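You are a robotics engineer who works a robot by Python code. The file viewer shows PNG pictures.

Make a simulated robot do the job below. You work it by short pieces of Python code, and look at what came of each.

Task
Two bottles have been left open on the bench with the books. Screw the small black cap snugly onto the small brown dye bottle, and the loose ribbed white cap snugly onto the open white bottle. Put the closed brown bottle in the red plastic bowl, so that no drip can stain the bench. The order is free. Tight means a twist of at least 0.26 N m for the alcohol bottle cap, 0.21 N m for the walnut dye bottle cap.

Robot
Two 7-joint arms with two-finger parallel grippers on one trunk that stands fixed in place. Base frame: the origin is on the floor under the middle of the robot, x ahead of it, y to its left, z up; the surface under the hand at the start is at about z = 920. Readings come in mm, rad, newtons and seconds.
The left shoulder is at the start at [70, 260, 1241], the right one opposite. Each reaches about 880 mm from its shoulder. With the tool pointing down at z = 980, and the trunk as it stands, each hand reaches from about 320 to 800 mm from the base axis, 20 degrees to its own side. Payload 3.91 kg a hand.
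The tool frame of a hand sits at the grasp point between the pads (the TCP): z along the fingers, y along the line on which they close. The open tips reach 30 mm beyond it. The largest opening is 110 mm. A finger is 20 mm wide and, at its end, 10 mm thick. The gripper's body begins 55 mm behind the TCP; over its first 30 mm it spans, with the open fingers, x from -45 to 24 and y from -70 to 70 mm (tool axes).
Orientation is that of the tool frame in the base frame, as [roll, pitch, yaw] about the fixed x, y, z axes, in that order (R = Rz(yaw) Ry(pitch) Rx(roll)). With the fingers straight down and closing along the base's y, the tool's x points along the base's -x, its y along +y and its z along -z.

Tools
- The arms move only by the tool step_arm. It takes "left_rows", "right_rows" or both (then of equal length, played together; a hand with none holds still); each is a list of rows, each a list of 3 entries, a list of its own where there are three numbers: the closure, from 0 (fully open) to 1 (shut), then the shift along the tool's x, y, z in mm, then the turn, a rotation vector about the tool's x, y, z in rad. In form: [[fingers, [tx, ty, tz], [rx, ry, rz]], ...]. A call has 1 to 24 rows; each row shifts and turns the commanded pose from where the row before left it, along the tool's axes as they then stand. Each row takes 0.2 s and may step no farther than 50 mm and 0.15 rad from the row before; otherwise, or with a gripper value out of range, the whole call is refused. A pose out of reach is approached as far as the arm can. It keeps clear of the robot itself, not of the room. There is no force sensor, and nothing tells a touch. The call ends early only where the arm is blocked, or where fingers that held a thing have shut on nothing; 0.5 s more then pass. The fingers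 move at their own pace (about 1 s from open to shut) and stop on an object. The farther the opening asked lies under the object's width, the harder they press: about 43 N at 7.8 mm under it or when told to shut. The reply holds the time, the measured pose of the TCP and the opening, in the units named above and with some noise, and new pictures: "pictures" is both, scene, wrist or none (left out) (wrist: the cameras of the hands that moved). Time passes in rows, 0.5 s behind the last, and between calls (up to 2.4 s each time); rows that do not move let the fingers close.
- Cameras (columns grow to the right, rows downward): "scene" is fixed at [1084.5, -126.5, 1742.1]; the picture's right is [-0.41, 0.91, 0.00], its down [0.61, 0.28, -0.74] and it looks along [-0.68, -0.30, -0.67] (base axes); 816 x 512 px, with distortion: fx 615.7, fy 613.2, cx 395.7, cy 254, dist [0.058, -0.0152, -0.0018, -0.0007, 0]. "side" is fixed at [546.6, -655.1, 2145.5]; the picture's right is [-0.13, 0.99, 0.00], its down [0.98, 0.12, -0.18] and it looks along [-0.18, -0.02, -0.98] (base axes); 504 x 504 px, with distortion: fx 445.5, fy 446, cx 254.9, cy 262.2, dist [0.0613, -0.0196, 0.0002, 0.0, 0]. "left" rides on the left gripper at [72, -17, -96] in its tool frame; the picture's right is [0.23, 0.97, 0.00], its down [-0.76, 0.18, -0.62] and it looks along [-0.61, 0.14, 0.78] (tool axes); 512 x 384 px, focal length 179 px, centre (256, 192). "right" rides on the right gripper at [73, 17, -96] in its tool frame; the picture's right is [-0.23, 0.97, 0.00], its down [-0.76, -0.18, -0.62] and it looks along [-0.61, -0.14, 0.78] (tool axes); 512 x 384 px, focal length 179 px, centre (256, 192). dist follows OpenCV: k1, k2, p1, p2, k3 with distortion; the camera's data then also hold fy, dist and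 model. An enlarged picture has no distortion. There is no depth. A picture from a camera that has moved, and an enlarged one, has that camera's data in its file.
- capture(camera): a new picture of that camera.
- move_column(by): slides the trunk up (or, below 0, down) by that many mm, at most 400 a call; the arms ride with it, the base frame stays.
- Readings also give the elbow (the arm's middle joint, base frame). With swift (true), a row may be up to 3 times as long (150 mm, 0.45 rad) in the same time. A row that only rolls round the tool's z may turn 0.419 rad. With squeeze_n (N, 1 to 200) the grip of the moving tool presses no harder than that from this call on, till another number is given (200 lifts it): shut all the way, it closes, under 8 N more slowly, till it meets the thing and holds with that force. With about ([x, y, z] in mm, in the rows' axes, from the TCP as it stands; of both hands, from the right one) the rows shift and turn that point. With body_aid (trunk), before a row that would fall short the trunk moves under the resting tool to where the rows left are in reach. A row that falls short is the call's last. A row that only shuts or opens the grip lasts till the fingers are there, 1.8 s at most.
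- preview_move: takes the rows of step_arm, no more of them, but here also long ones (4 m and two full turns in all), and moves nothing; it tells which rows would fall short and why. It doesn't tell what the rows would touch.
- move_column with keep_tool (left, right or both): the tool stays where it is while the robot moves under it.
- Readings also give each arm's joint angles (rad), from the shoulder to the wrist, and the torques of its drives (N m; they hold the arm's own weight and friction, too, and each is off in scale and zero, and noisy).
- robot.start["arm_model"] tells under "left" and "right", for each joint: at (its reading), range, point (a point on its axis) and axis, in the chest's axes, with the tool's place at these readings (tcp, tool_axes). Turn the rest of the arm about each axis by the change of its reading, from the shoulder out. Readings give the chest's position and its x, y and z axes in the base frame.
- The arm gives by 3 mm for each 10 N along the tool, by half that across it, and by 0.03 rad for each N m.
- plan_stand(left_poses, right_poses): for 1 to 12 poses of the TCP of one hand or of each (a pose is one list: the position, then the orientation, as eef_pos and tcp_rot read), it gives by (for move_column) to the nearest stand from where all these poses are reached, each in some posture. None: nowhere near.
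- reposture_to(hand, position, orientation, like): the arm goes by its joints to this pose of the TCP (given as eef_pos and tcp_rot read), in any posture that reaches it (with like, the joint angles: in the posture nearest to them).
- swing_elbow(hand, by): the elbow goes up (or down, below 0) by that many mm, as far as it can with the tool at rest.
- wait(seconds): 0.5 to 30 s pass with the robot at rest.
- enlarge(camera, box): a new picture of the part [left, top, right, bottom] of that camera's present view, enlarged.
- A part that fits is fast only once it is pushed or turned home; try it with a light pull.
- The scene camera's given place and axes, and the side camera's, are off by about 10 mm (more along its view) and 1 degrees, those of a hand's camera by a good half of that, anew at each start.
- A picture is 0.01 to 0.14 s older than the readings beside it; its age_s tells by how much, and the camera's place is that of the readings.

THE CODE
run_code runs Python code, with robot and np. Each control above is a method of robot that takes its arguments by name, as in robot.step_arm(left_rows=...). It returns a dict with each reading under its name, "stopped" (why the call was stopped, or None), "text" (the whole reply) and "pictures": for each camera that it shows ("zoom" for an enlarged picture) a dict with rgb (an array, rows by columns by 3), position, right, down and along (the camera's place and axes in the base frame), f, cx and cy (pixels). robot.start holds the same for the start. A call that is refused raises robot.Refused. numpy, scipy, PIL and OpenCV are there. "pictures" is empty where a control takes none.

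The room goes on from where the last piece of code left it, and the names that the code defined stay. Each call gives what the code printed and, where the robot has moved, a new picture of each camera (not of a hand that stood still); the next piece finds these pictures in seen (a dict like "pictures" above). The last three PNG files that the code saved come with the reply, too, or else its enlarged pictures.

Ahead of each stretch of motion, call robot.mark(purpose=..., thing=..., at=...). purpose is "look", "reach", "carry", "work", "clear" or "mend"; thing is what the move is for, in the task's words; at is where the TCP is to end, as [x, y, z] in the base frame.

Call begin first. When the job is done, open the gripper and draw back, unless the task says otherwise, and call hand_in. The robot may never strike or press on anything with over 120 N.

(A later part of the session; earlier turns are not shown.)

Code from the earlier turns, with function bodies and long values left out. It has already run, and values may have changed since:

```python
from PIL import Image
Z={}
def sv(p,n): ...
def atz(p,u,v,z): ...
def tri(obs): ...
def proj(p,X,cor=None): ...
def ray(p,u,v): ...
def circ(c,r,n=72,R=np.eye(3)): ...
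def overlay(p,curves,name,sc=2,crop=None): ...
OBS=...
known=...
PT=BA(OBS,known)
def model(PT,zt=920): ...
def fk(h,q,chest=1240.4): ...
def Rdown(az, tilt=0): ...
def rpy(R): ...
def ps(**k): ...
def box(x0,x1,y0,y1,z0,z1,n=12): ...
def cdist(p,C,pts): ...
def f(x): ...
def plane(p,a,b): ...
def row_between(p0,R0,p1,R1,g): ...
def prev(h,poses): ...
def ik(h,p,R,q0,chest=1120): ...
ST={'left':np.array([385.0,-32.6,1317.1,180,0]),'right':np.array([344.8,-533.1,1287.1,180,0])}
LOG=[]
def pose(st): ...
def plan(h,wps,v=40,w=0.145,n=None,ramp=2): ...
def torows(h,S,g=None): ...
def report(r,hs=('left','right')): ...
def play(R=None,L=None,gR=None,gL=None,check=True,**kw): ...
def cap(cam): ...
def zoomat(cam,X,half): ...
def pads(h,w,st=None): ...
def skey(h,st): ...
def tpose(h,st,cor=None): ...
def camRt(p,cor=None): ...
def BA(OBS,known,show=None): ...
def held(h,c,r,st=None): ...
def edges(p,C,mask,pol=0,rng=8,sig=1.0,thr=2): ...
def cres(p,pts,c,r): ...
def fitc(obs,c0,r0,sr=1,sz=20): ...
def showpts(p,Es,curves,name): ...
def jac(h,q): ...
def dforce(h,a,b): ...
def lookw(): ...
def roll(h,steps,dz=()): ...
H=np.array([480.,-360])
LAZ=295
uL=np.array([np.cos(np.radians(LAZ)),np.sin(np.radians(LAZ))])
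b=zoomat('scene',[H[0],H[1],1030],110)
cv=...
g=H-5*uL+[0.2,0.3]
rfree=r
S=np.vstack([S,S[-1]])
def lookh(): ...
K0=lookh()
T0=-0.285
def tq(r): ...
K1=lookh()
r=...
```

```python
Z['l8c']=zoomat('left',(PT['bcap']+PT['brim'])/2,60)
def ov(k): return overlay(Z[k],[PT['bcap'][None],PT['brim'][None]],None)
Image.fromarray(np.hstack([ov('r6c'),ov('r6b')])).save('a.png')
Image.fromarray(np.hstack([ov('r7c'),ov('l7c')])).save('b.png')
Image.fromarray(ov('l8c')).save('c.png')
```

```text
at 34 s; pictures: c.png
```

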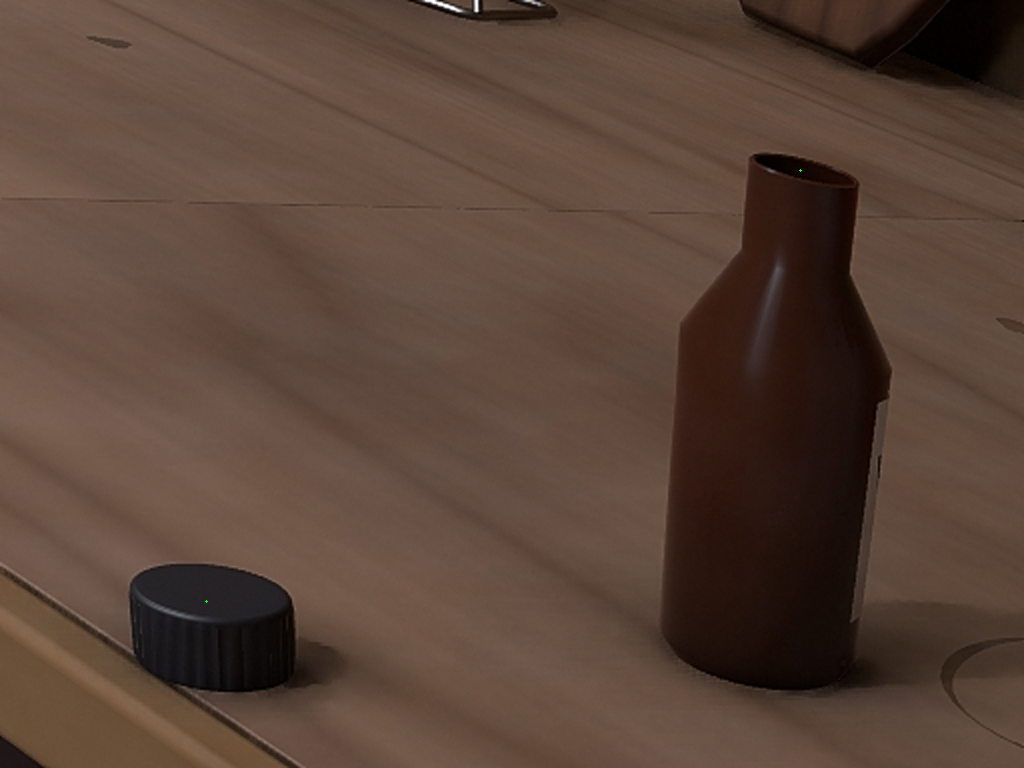

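View /workdir/runs/start0/a.png

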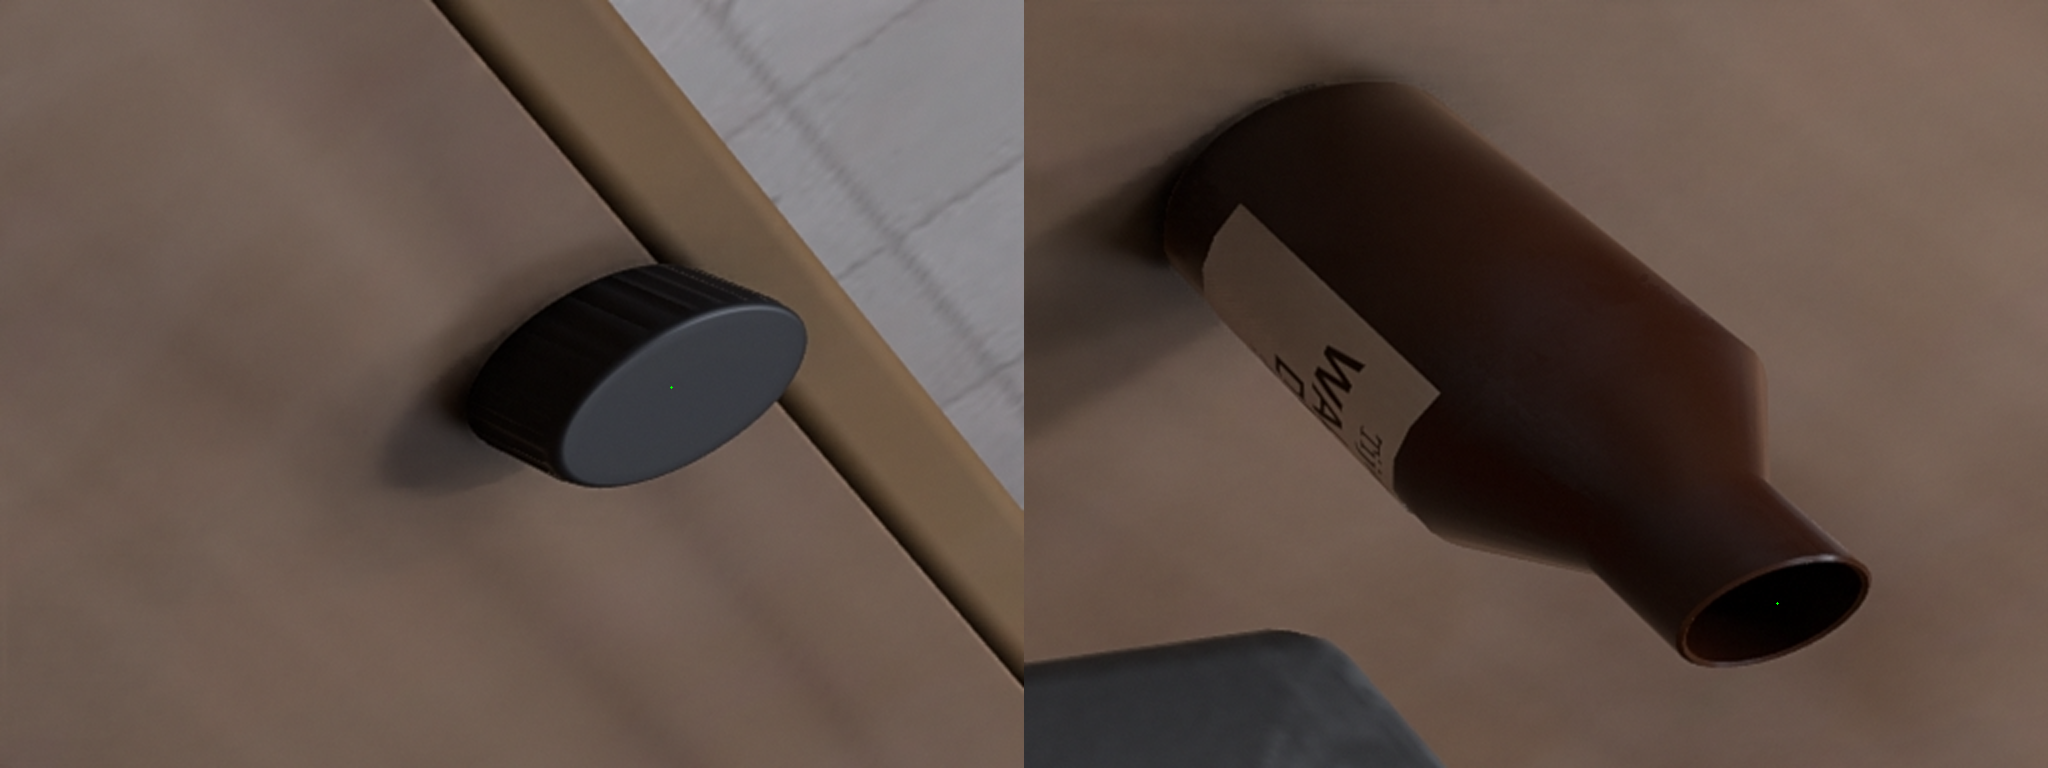

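View /workdir/runs/start0/b.png

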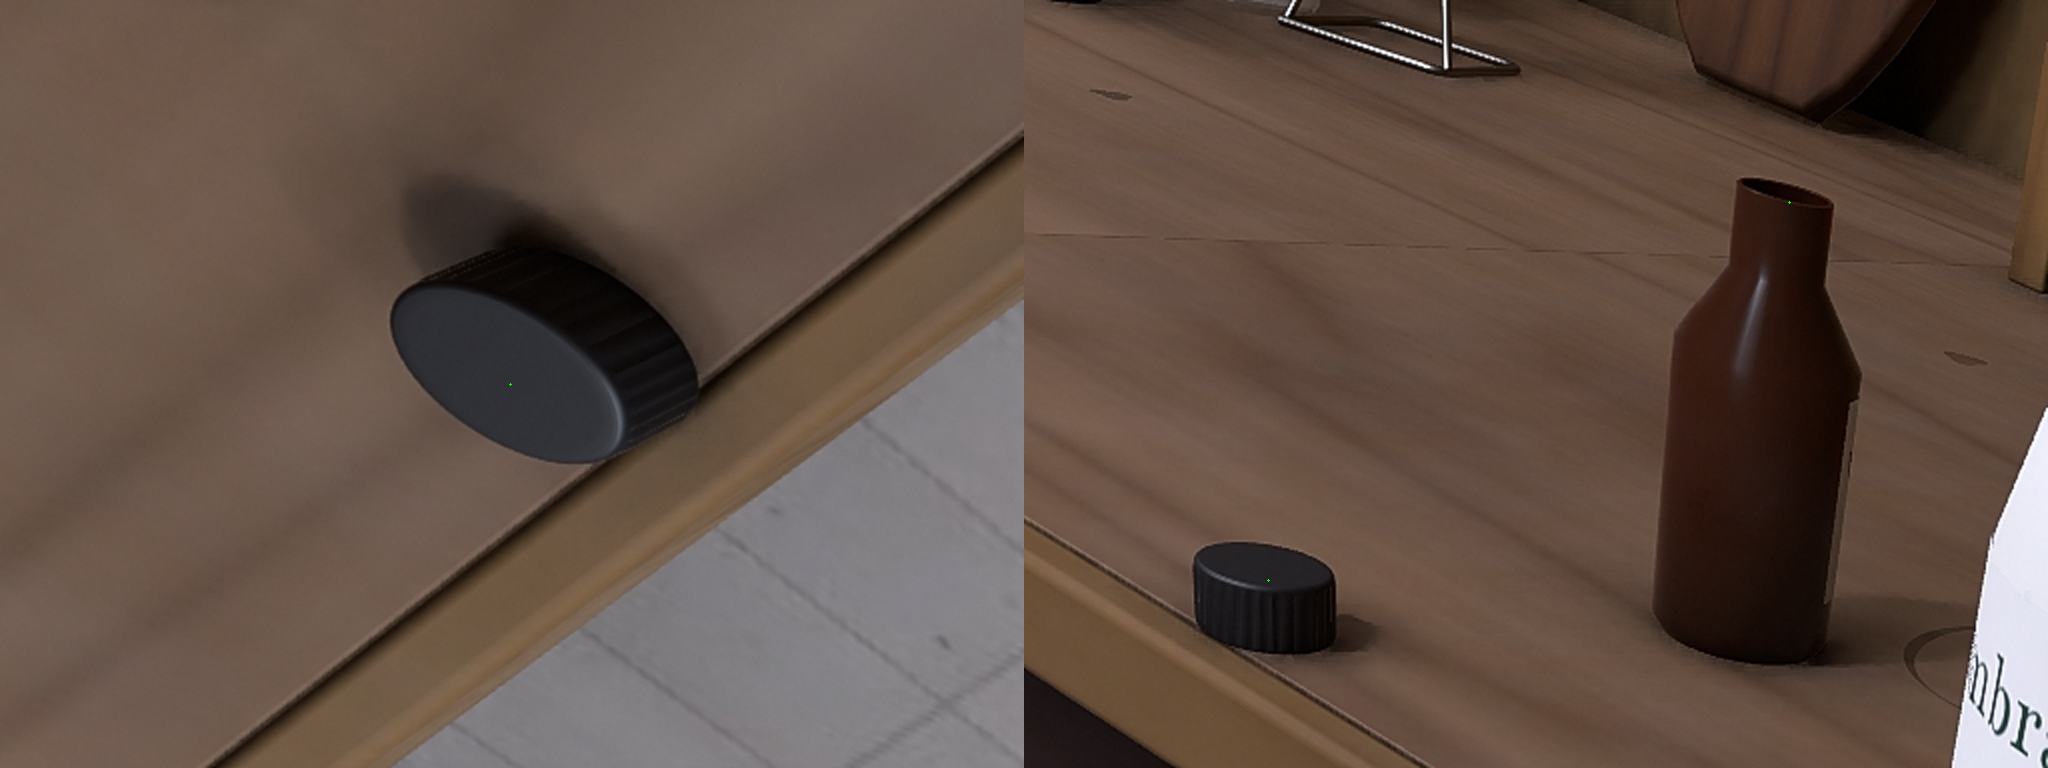

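```python
OBS['bcap']+=[(Z['r6c'],342,198,2),(Z['r7c'],253,186.5,2),(Z['l7c'],121,283,1.5),(Z['l8c'],106,296,1.5)]
OBS['brim']+=[(Z['r6b'],375,305.5,1.5),(Z['l7c'],381,96.7,1),(Z['l8c'],402,85.5,1)]
OBS['left:c1']=[(Z['l7'],125,215.5,2)];known['left:c1']=([9.2,-42.3,29.5],[.4,.3,.8])
OBS['left:c3']=[(Z['l7'],378,269,2),(Z['s7'],491.5,201,1.5)];known['left:c3']=([9.2,42.3,29.5],[.4,.3,.8])
OBS['left:c4']=[(Z['l7'],357,312,2),(Z['s7'],490,230,1.5)];known['left:c4']=([-9.2,42.3,29.5],[.4,.3,.8])
OBS['right:wtop']=[(Z['s7'],413.5,138.5,1)];known['right:wtop']=([-.7,0,4.7],[.4,.3,.8])
known['bcap']=([750,-539,932.3],[50,50,1.0])
BA(OBS,known,show=['bcap','brim','spot','wcap'])
def bmodel(b): return [circ(b,10.2),circ(b-[0,0,16],10.2),circ(b-[0,0,31],19.8),circ(b-[0,0,88],19.8)]
def cmodel(c): return [circ(c-[0,0,.5],13),circ(c-[0,0,12.3],13.2)]
overlay(Z['l8c'],bmodel(PT['brim'])+cmodel(PT['bcap']),'a');overlay(Z['sb'],bmodel(PT['brim'])+cmodel(PT['bcap']),'b')
CORNER=np.array([-9.3,0,29.7])
def at(P,az,tilt,loc=CORNER,back=0):
    R=Rdown(az,tilt);return np.r_[np.array(P,float)-R@loc-back*R[:,2],az,tilt]
def prev(h,S):
    try: return robot.preview_move(**{h+'_rows':torows(h,S)[0]})['text']
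    except robot.Refused as e: return 'REF '+str(e)
def wrist(st): p,R=pose(st);return np.linalg.norm(p-190*R[:,2]-[70,-260,1131])
for t in (28,32,36):
    gb=at(PT['brim']-[0,0,14.5],335,t);gc=at(PT['bcap']-[0,0,10.5],342,t)
    print(t,wrist(gb),wrist(gc),prev('right',[[400,-611,1130,190,0],[550,-620,1120,270,15],gb,at([480,-360,1050],385,t),gc,at([480,-360,1060],395,t),at([480,-360,1060],360,t),[480,-360,1090,440,0],[480,-360,1090,300,0],[480,-360,1090,160,0],at([480,-360,1060],180,-48,CORNER*[-1,1,1]),at([520,-620,1130],150,-48,CORNER*[-1,1,1]),at([410,-958,1100],116,-48,CORNER*[-1,1,1]),at([410,-958,1000],116,-48,CORNER*[-1,1,1])]))
```

```text
scene [ -4.67 -11.69  -3.87] [-0.53 -0.68  0.28]
right [ 0.97 -1.94  1.03] [-0.11  0.1  -0.14]
left [ -0.46  -0.77 -10.51] [ 0.02 -0.31 -0.07]
side [ 4.53 -1.03 -1.76] [0.03 0.14 0.4 ]
dev left [0.11 0.13 0.15] [-0.05 -0.01  0.09]
wcap [ 353.54 -451.74  952.92] [0.39 0.42 0.71]
brim [ 697.58 -631.22 1009.15] [0.69 0.82 0.6 ]
bcap [ 748.69 -538.13  931.83] [0.76 0.8  0.63]
spot [ 262.99 -518.39  920.85] [1.16 0.6  1.43]
cost 16.97232614911881
28 637.7616622767664 638.9412686002075 right hand would fall short: row 5 (row 5: joint 1, 2 at its end (1 is at the shoulder); short by 10.0 mm and 0.017 rad; another posture of the arm reaches the last pose; with body_aid the robot looks for a place from which the rows are in reach)
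32 623.644345981098 625.5586935584761 every row is in reach
36 610.0377934982629 612.834105062347 every row is in reach
at 34 s; pictures: scene, side, a.png, b.png
```

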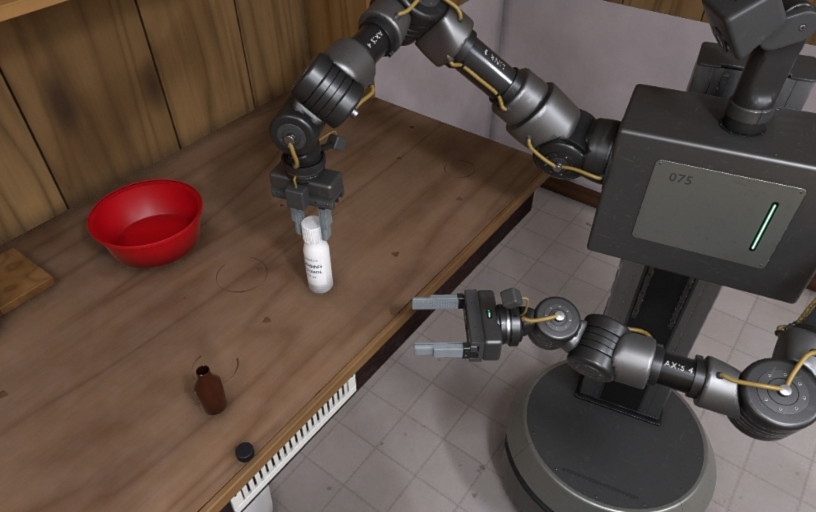

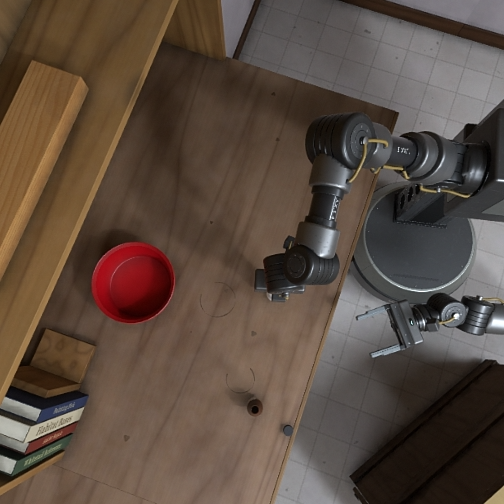

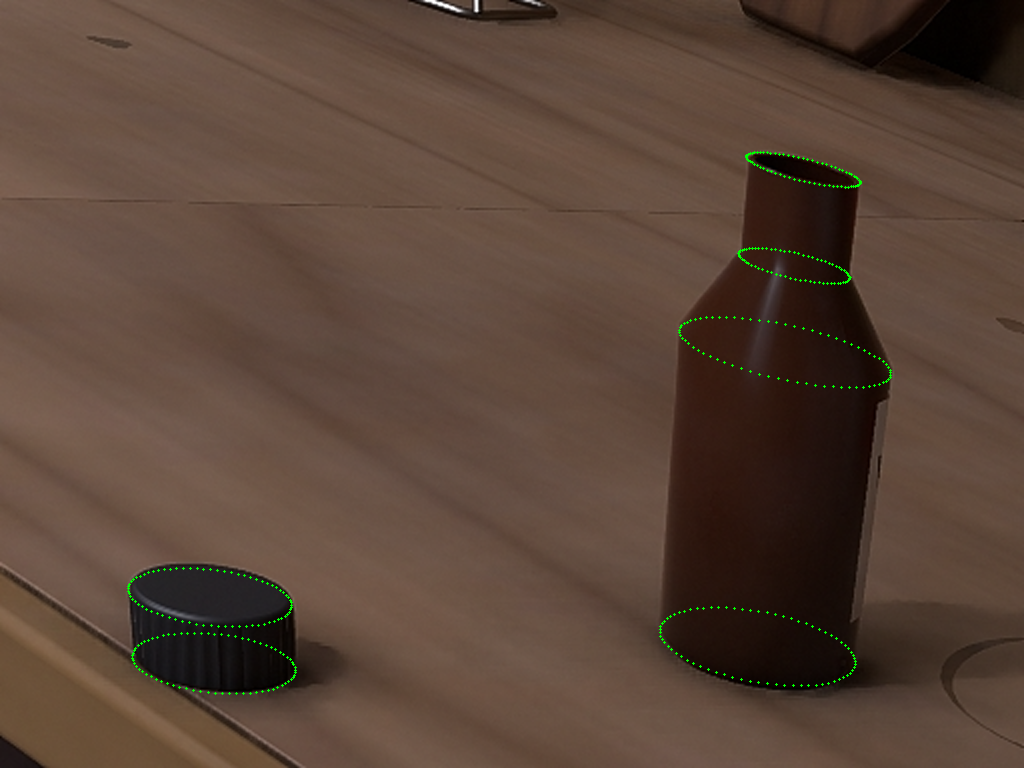

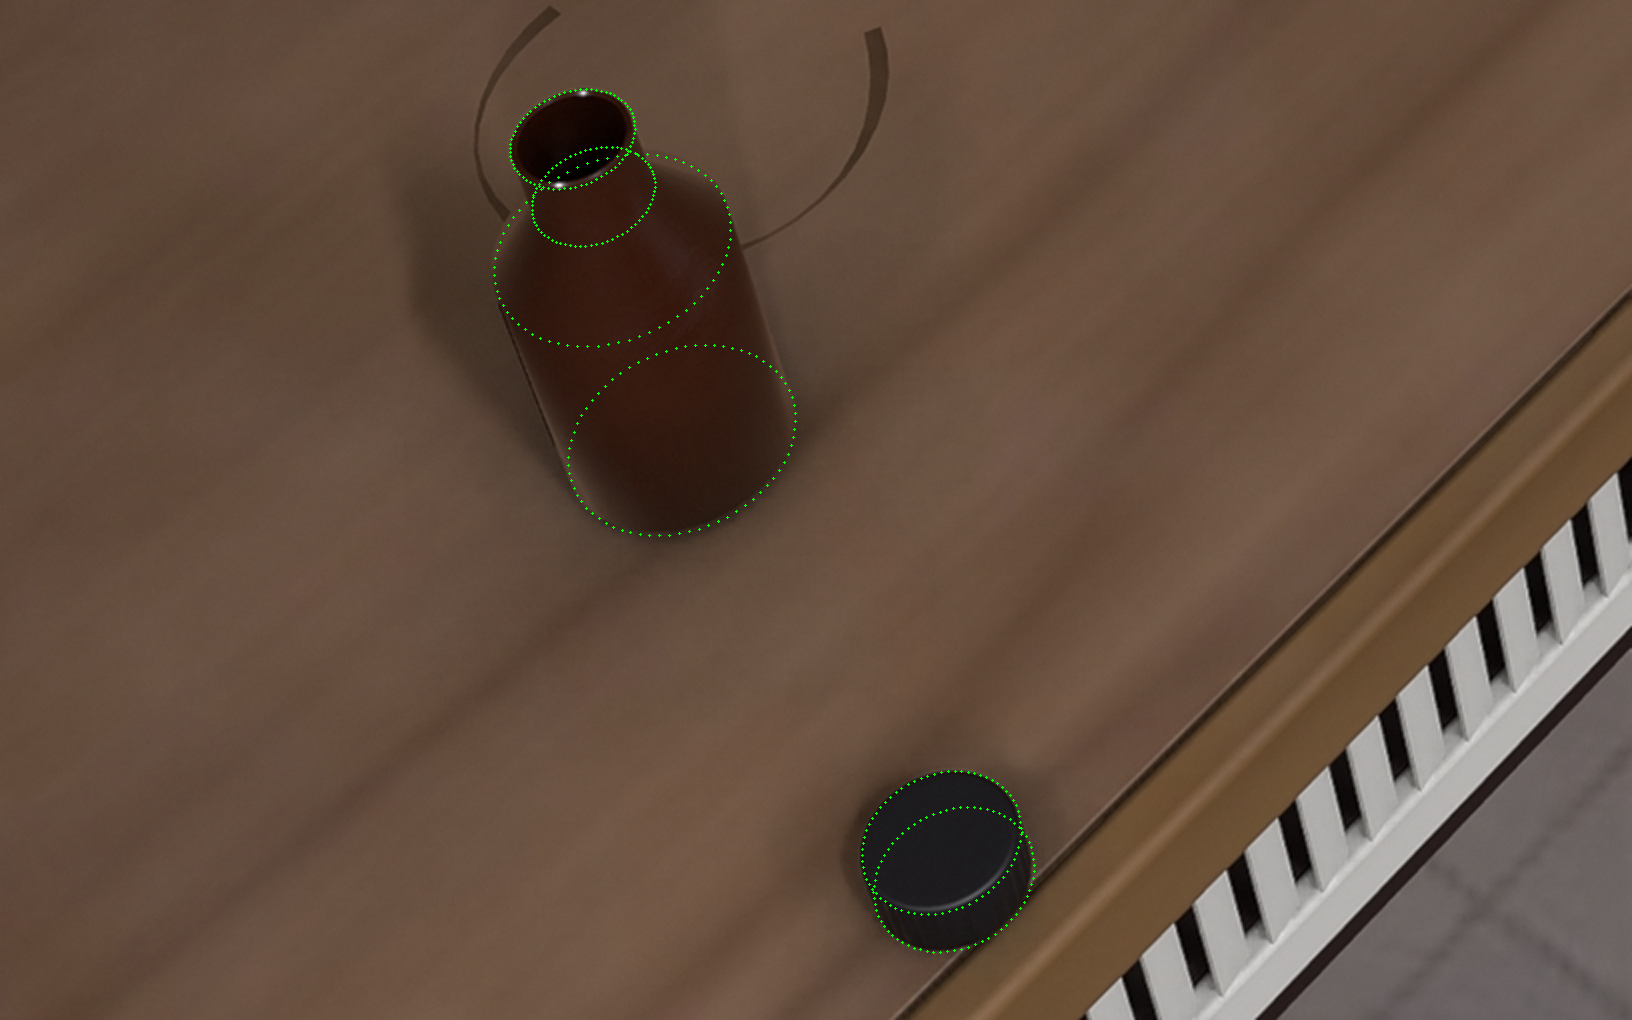

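```python
st=ST['right']-[0,0,1,0,0]
r=play(R=np.array([st]))
robot.mark(purpose='clear',thing='closed white bottle',at=[400,-611,1076])
r=play(R=np.array([st]),gR=62)
gb=at(PT['brim']-[0,0,14.5],335,33)
robot.mark(purpose='reach',thing='small brown dye bottle',at=[float(a) for a in gb[:3]])
pb=at(PT['brim']-[0,0,14.5],335,33,back=35)
S=plan('right',[[440,-611,1112,192,1],[600,-612,1105,285,22],pb])
r=play(R=S,gR=[62]*6+[48]*(len(S)-6))
b=PT['brim']
Z['r9']=zoomat('right',b,40);Z['s9']=zoomat('scene',b-[0,0,10],55);Z['l9']=zoomat('left',b-[0,0,15],60)
cv=bmodel(b)+pads('right',48)
overlay(Z['r9'],cv,'a');overlay(Z['s9'],cv,'b');overlay(Z['l9'],cv,'c');
```

```text
rows 1 t 34.9 stopped None chest 1131.4
right cmd [ 400. -611. 1076.  184.    0.] dpos [ 0.5 -1.   1.4] drot [ 0.04 -0.11  0.16] w 38.4
   q [-0.23, 2.316, -0.045, 1.606, -1.187, 0.709, 1.751] tau [9.89, 16.36, 3.41, -3.42, 0.19, 0.39, -0.33] elbow [160.9, -541.0, 1373.0]
rows 1 t 35.7 stopped None chest 1131.3
right cmd [ 400. -611. 1076.  184.    0.] dpos [0.  0.  0.8] drot [ 0.04 -0.11  0.16] w 62.5
   q [-0.229, 2.313, -0.044, 1.611, -1.185, 0.705, 1.754] tau [12.64, 16.56, 4.44, -4.08, 0.17, 0.14, -0.28] elbow [159.3, -538.9, 1372.2]
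Traceback (most recent call last):
  File "code25", line 9, in <module>
    r=play(R=S,gR=[62]*6+[48]*(len(S)-6))
  File "code8", line 38, in play
    if 'short' in t: raise RuntimeError(t)
                     ^^^^^^^^^^^^^^^^^^^^^
RuntimeError: right hand would fall short: row 7, 8, 9, 11 (row 7: joint 2, 5 at its end (1 is at the shoulder); short by 8.0 mm and 0.07 rad; another posture of the arm reaches the last pose; with body_aid the robot looks for a place from which the rows are in reach)
at 36 s; pictures: scene, right, left, side
```

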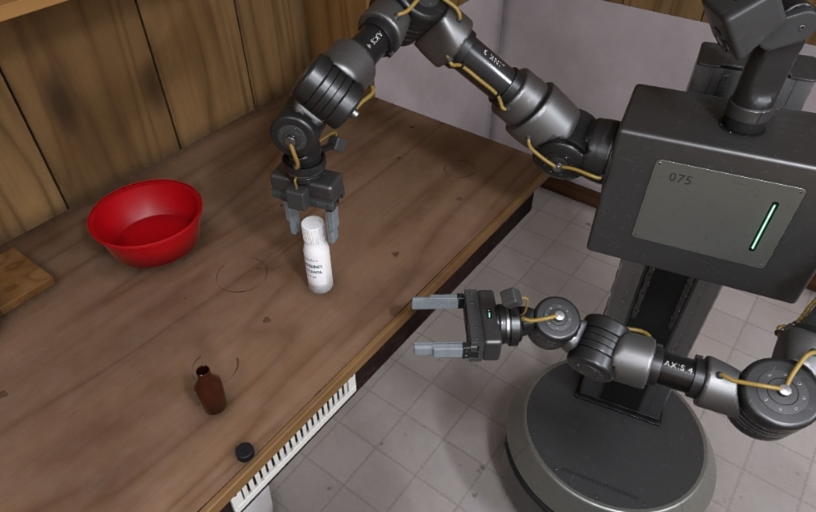

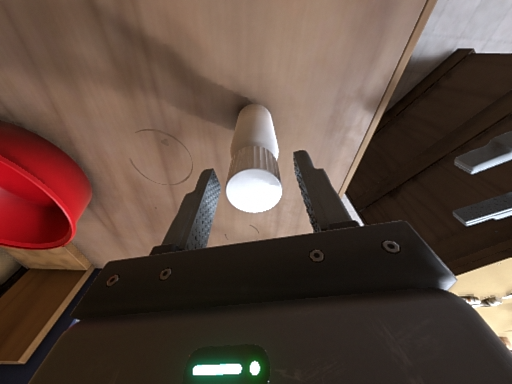

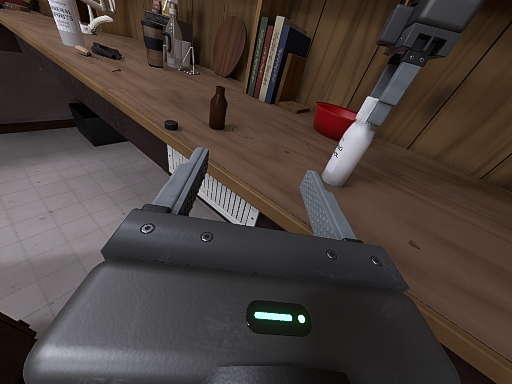

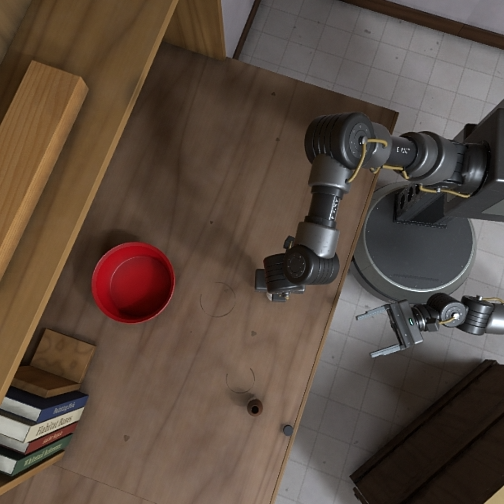

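```python
S=plan('right',[[425,-611,1114,192,0],[520,-611,1108,262,4],[610,-613,1085,308,21],pb])
print(len(S),prev('right',S),[round(wrist(a)) for a in S])
r=play(R=S,gR=[62]*6+[48]*(len(S)-6))
b=PT['brim']
Z['r9']=zoomat('right',b,40);Z['s9']=zoomat('scene',b-[0,0,10],55);Z['l9']=zoomat('left',b-[0,0,15],60)
cv=bmodel(b)+pads('right',48)
overlay(Z['r9'],cv,'a');overlay(Z['s9'],cv,'b');overlay(Z['l9'],cv,'c');
```

```text
22 every row is in reach [508, 523, 536, 545, 553, 560, 566, 571, 576, 582, 588, 593, 597, 598, 598, 597, 596, 596, 597, 600, 603, 605]
rows 22 t 40.5 stopped None chest 1129.6
right cmd [ 672.71 -619.62 1053.98  335.     33.  ] dpos [ 0.59 -1.08  0.32] drot [ 0.11 -0.05  0.1 ] w 47.5
   q [-0.827, 2.438, 0.295, 1.126, -0.658, 0.368, -0.621] tau [21.21, 10.98, 4.06, -5.53, 0.99, -0.16, -0.32] elbow [309.6, -496.1, 1309.3]
at 40 s; pictures: scene, right, side, a.png, b.png, c.png
```

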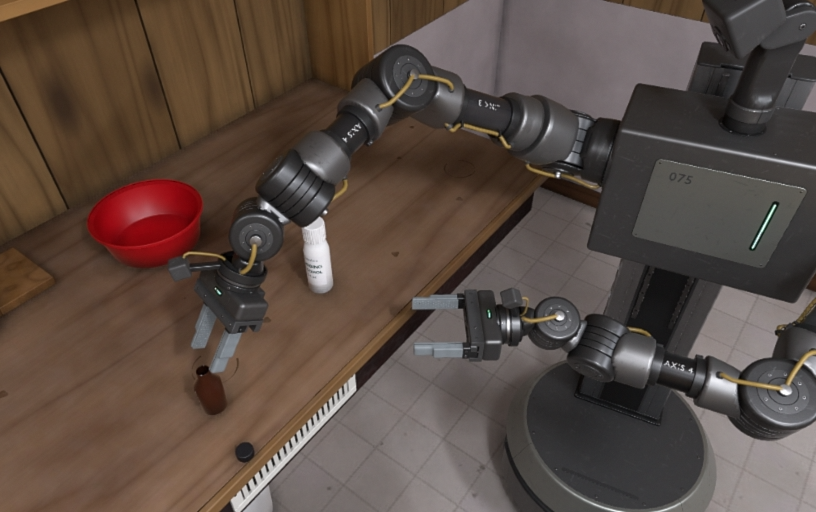

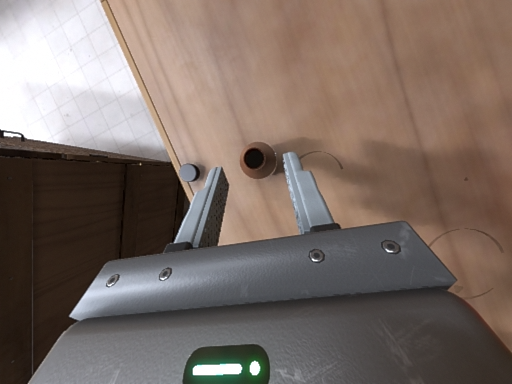

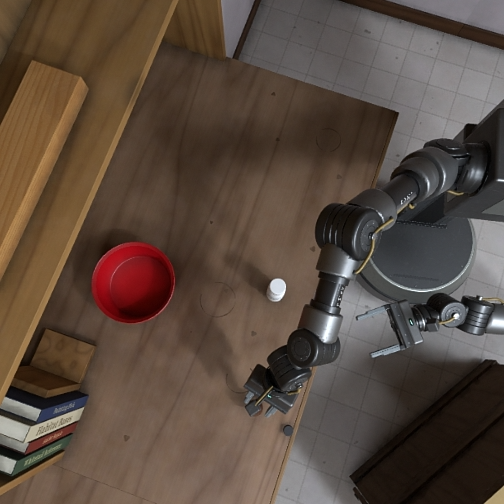

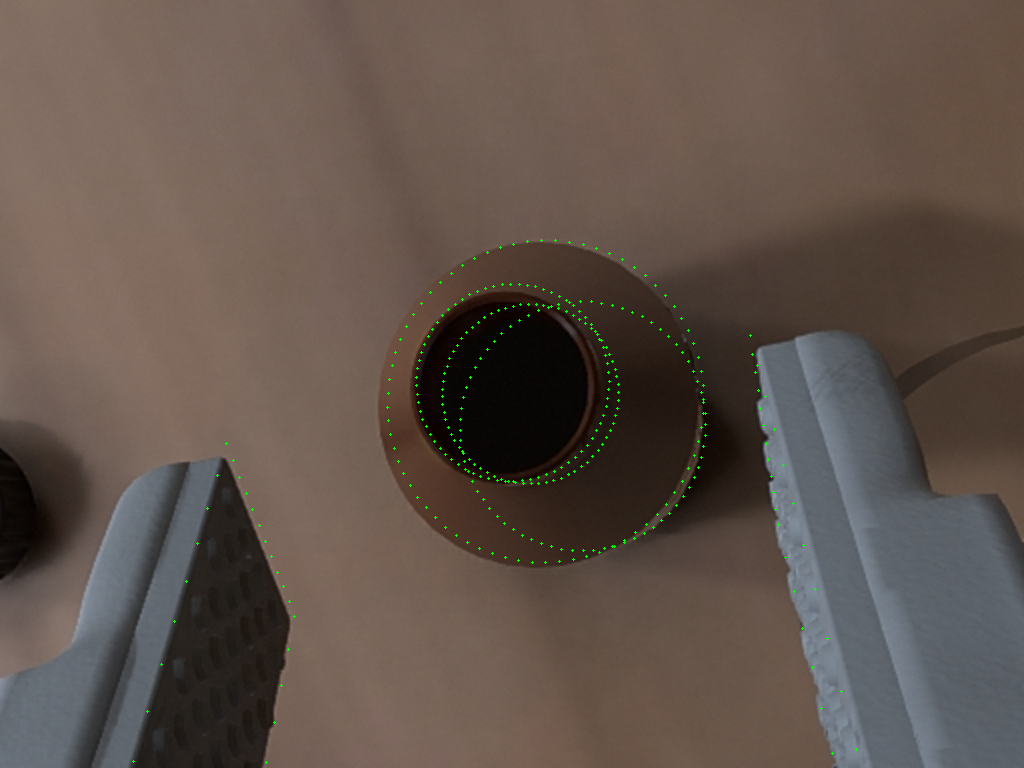

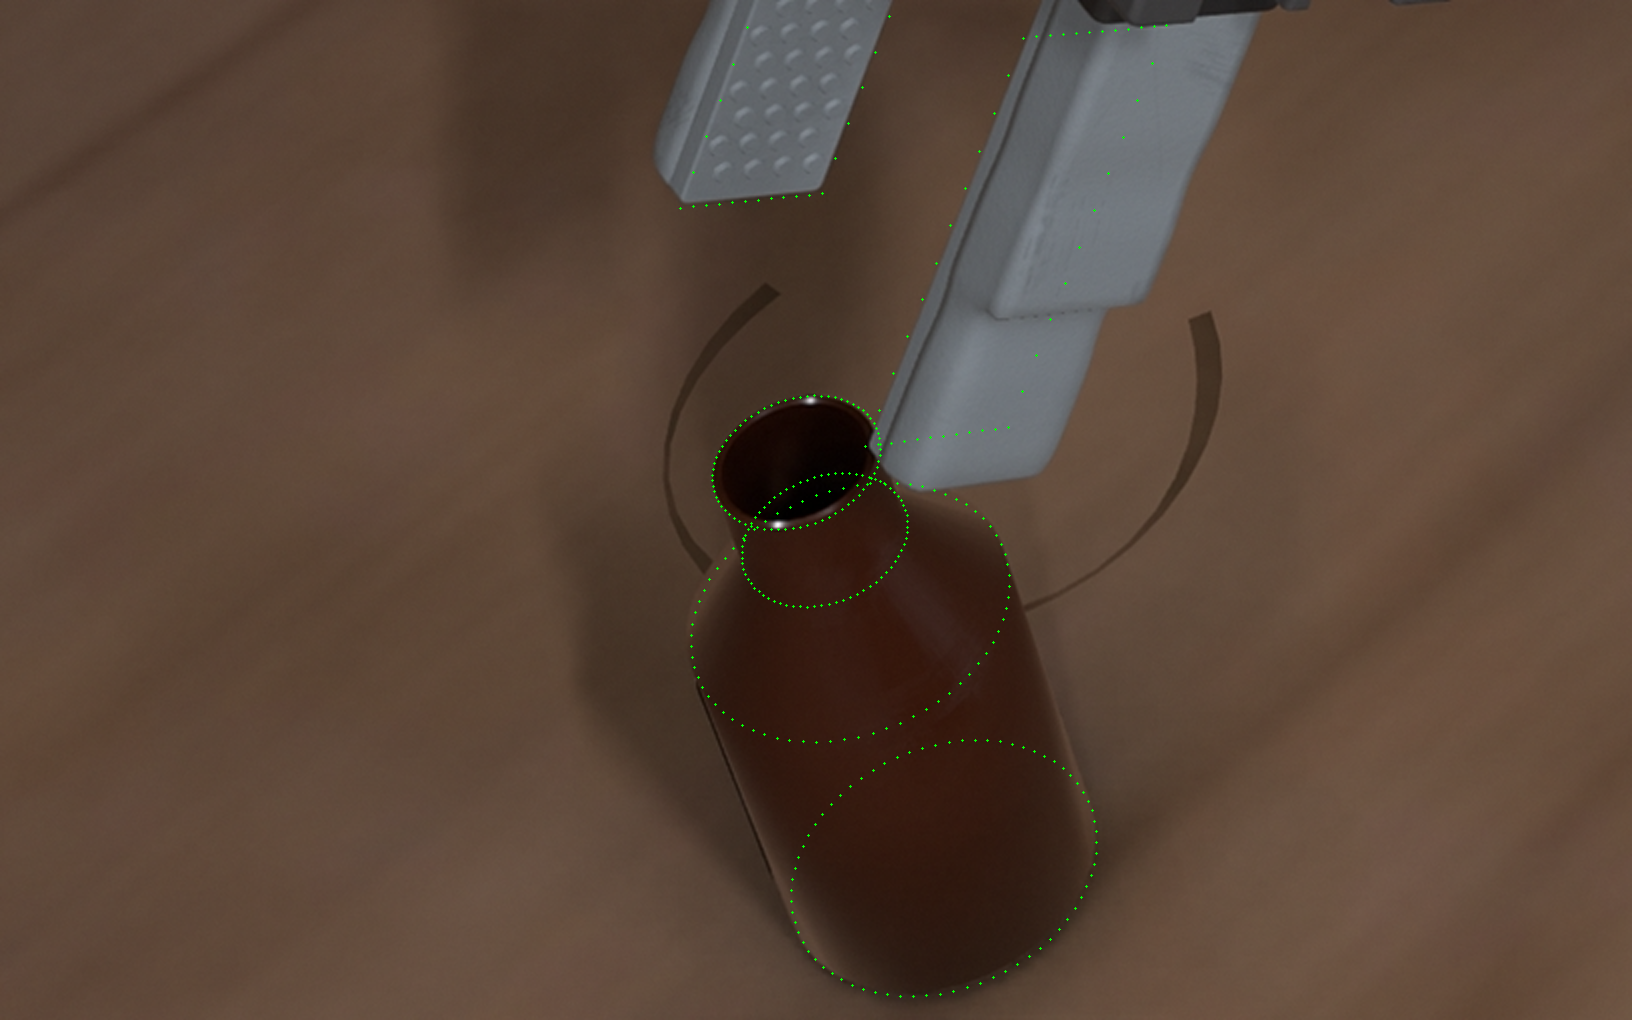

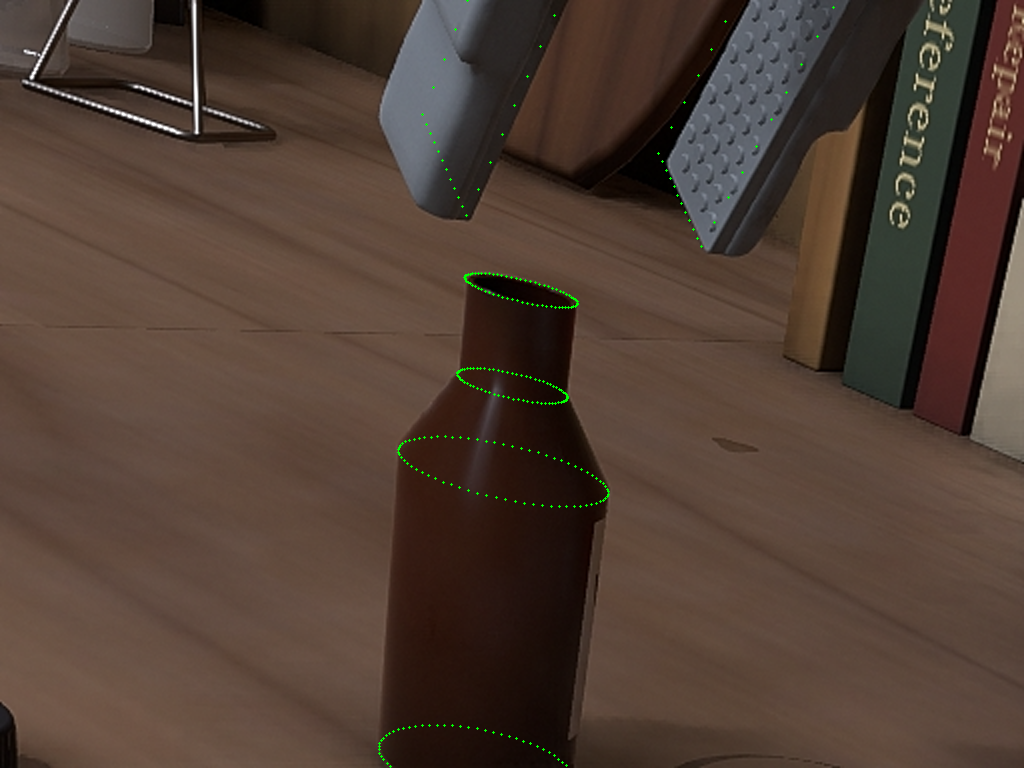

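```python
Z['r9c']=zoomat('right',PT['bcap'],20)
gb=at(PT['brim']+[0.4,0.3,-14.2],335,33)
S=plan('right',[gb],v=16);S=np.vstack([S,S[-1]])
r=play(R=S,gR=[48]*(len(S)-3)+[38,38,0],squeeze_n=30)
Z['r10']=zoomat('right',b,30);Z['l10']=zoomat('left',b-[0,0,25],60);Z['r10c']=zoomat('right',PT['bcap'],20)
cv=bmodel(b)+pads('right',20)
overlay(Z['r10'],cv,'a');overlay(Z['l10'],cv,'b');overlay(Z['r9c'],cmodel(PT['bcap']),'c');
```

```text
rows 6 t 42.8 stopped None chest 1129.6
right cmd [ 690.39 -627.38 1024.93  335.     33.  ] dpos [ 0.41 -0.02  1.97] drot [ 0.31 -0.08  0.11] w 19.0
   q [-0.939, 2.452, 0.309, 1.023, -0.599, 0.396, -0.616] tau [21.75, 9.42, 2.8, -5.48, 0.78, -0.18, -0.26] elbow [329.0, -490.0, 1283.3]
at 43 s; pictures: scene, right, side, a.png, b.png, c.png
```

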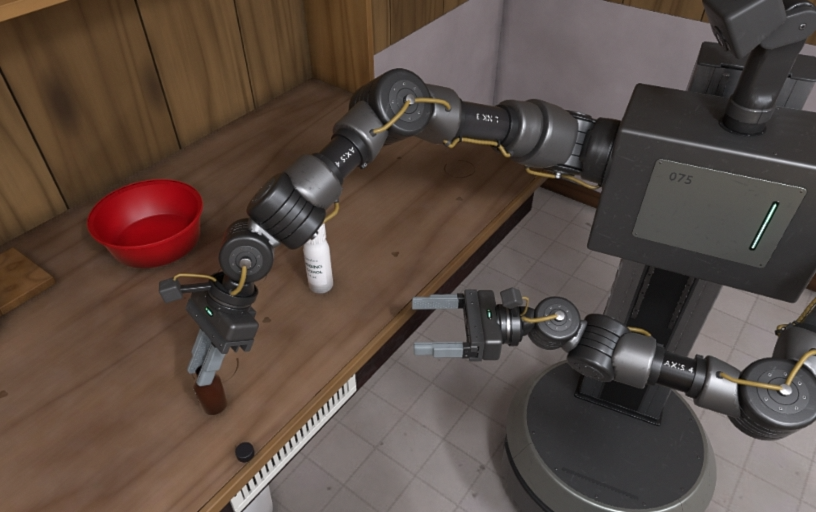

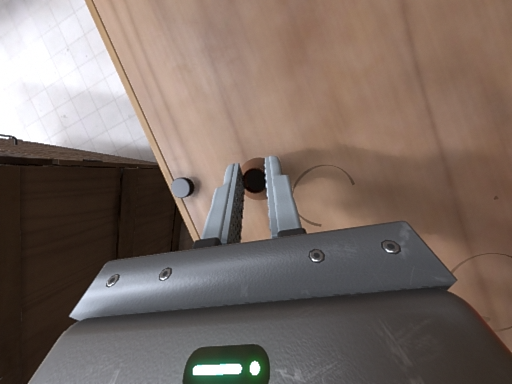

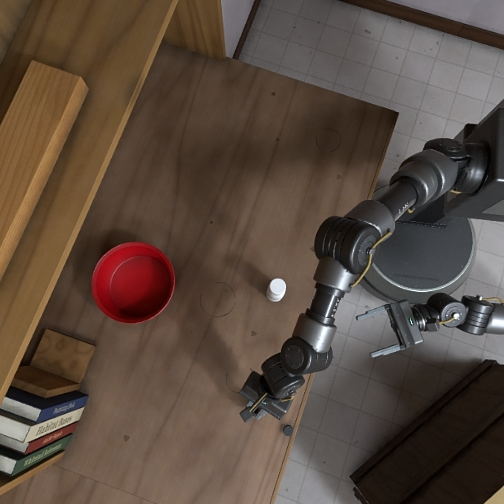

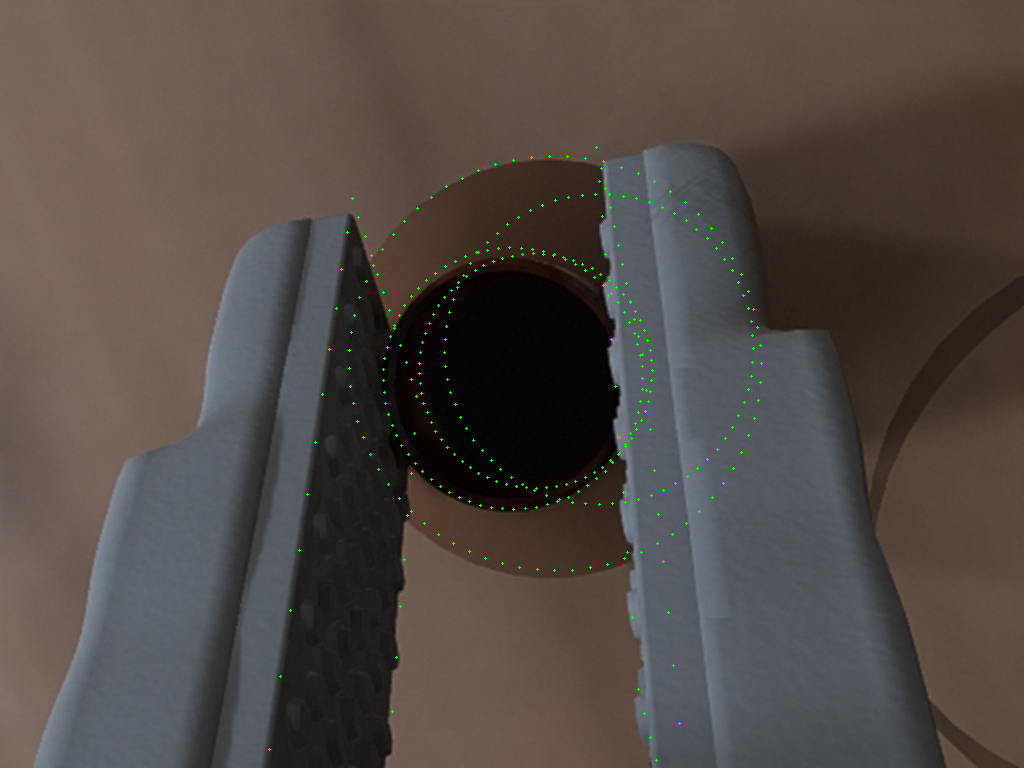

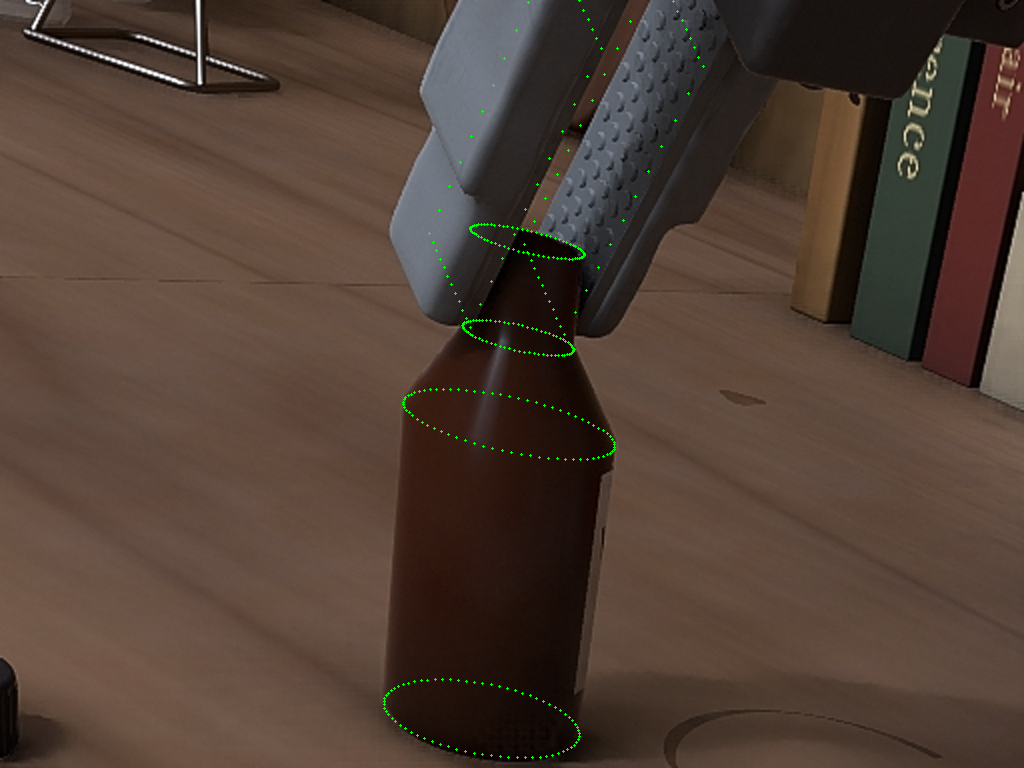

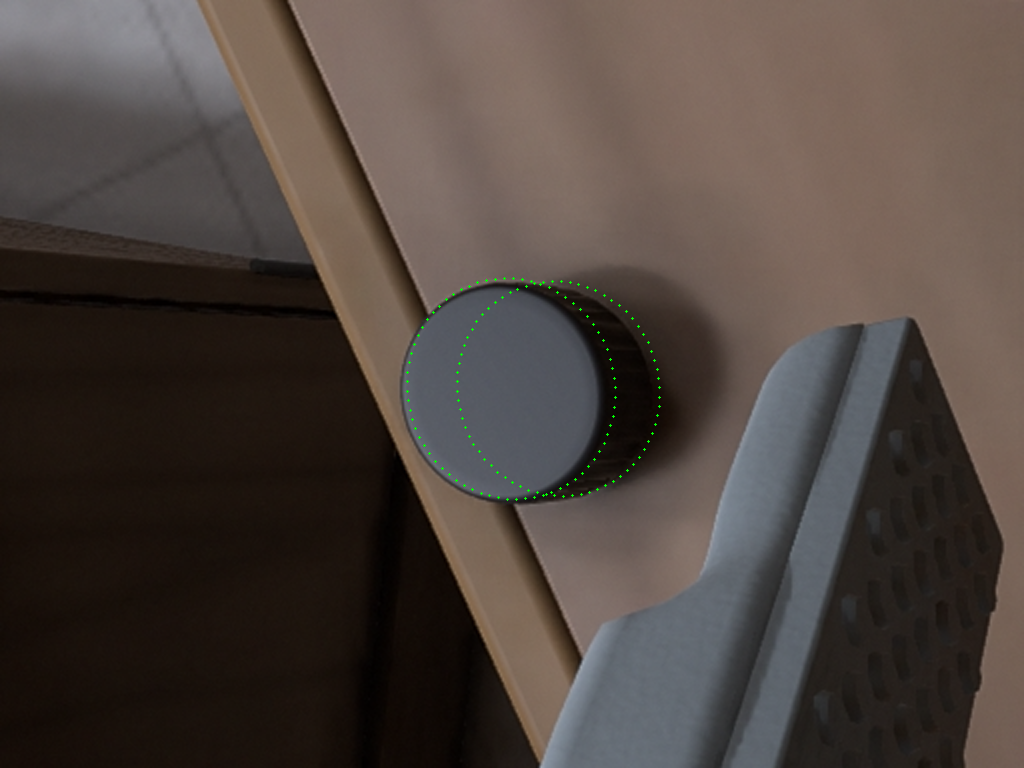

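```python
hb=at([480,-360,1060],375,33)
robot.mark(purpose='carry',thing='small brown dye bottle into the left hand',at=[float(a) for a in hb[:3]])
S=plan('right',[at([688,-620,1025],336,33),at([570,-500,1058],357,33),at([501,-405,1060],371,33),hb],v=30,ramp=3)
r=play(R=S);report(r,['left'])
bh=np.array([480,-360,1074.])
Z['r11']=zoomat('right',bh,30);Z['l11']=zoomat('left',bh-[0,0,35],65);Z['s11']=zoomat('scene',bh-[0,0,30],60)
cv=bmodel(bh)+pads('left',84)
overlay(Z['r11'],cv,'a');overlay(Z['l11'],cv,'b');overlay(Z['s11'],cv,'c');
```

```text
rows 16 t 46.3 stopped None chest 1130.9
right cmd [ 471.91 -362.17 1089.97  375.     33.  ] dpos [2.39 1.07 2.13] drot [-0.01 -0.24  0.19] w 19.0
   q [-0.201, 2.297, 0.354, 2.279, -0.716, 0.124, -0.644] tau [10.77, 11.07, 5.04, -4.24, 1.03, -0.25, -0.32] elbow [150.2, -534.1, 1378.8]
t 46.3 stopped None chest 1130.9
left cmd [ 478.09 -355.17 1010.    295.     90.  ] dpos [0.61 0.27 1.1 ] drot [-0.1   0.19 -0.01] w 84.1
   q [1.182, -0.278, -1.576, 1.415, 0.192, -0.524, -2.018] tau [19.63, -4.63, 9.02, 3.37, 1.85, 0.5, -0.05] elbow [395.8, 127.1, 996.6]
at 46 s; pictures: scene, right, side, a.png, b.png, c.png
```

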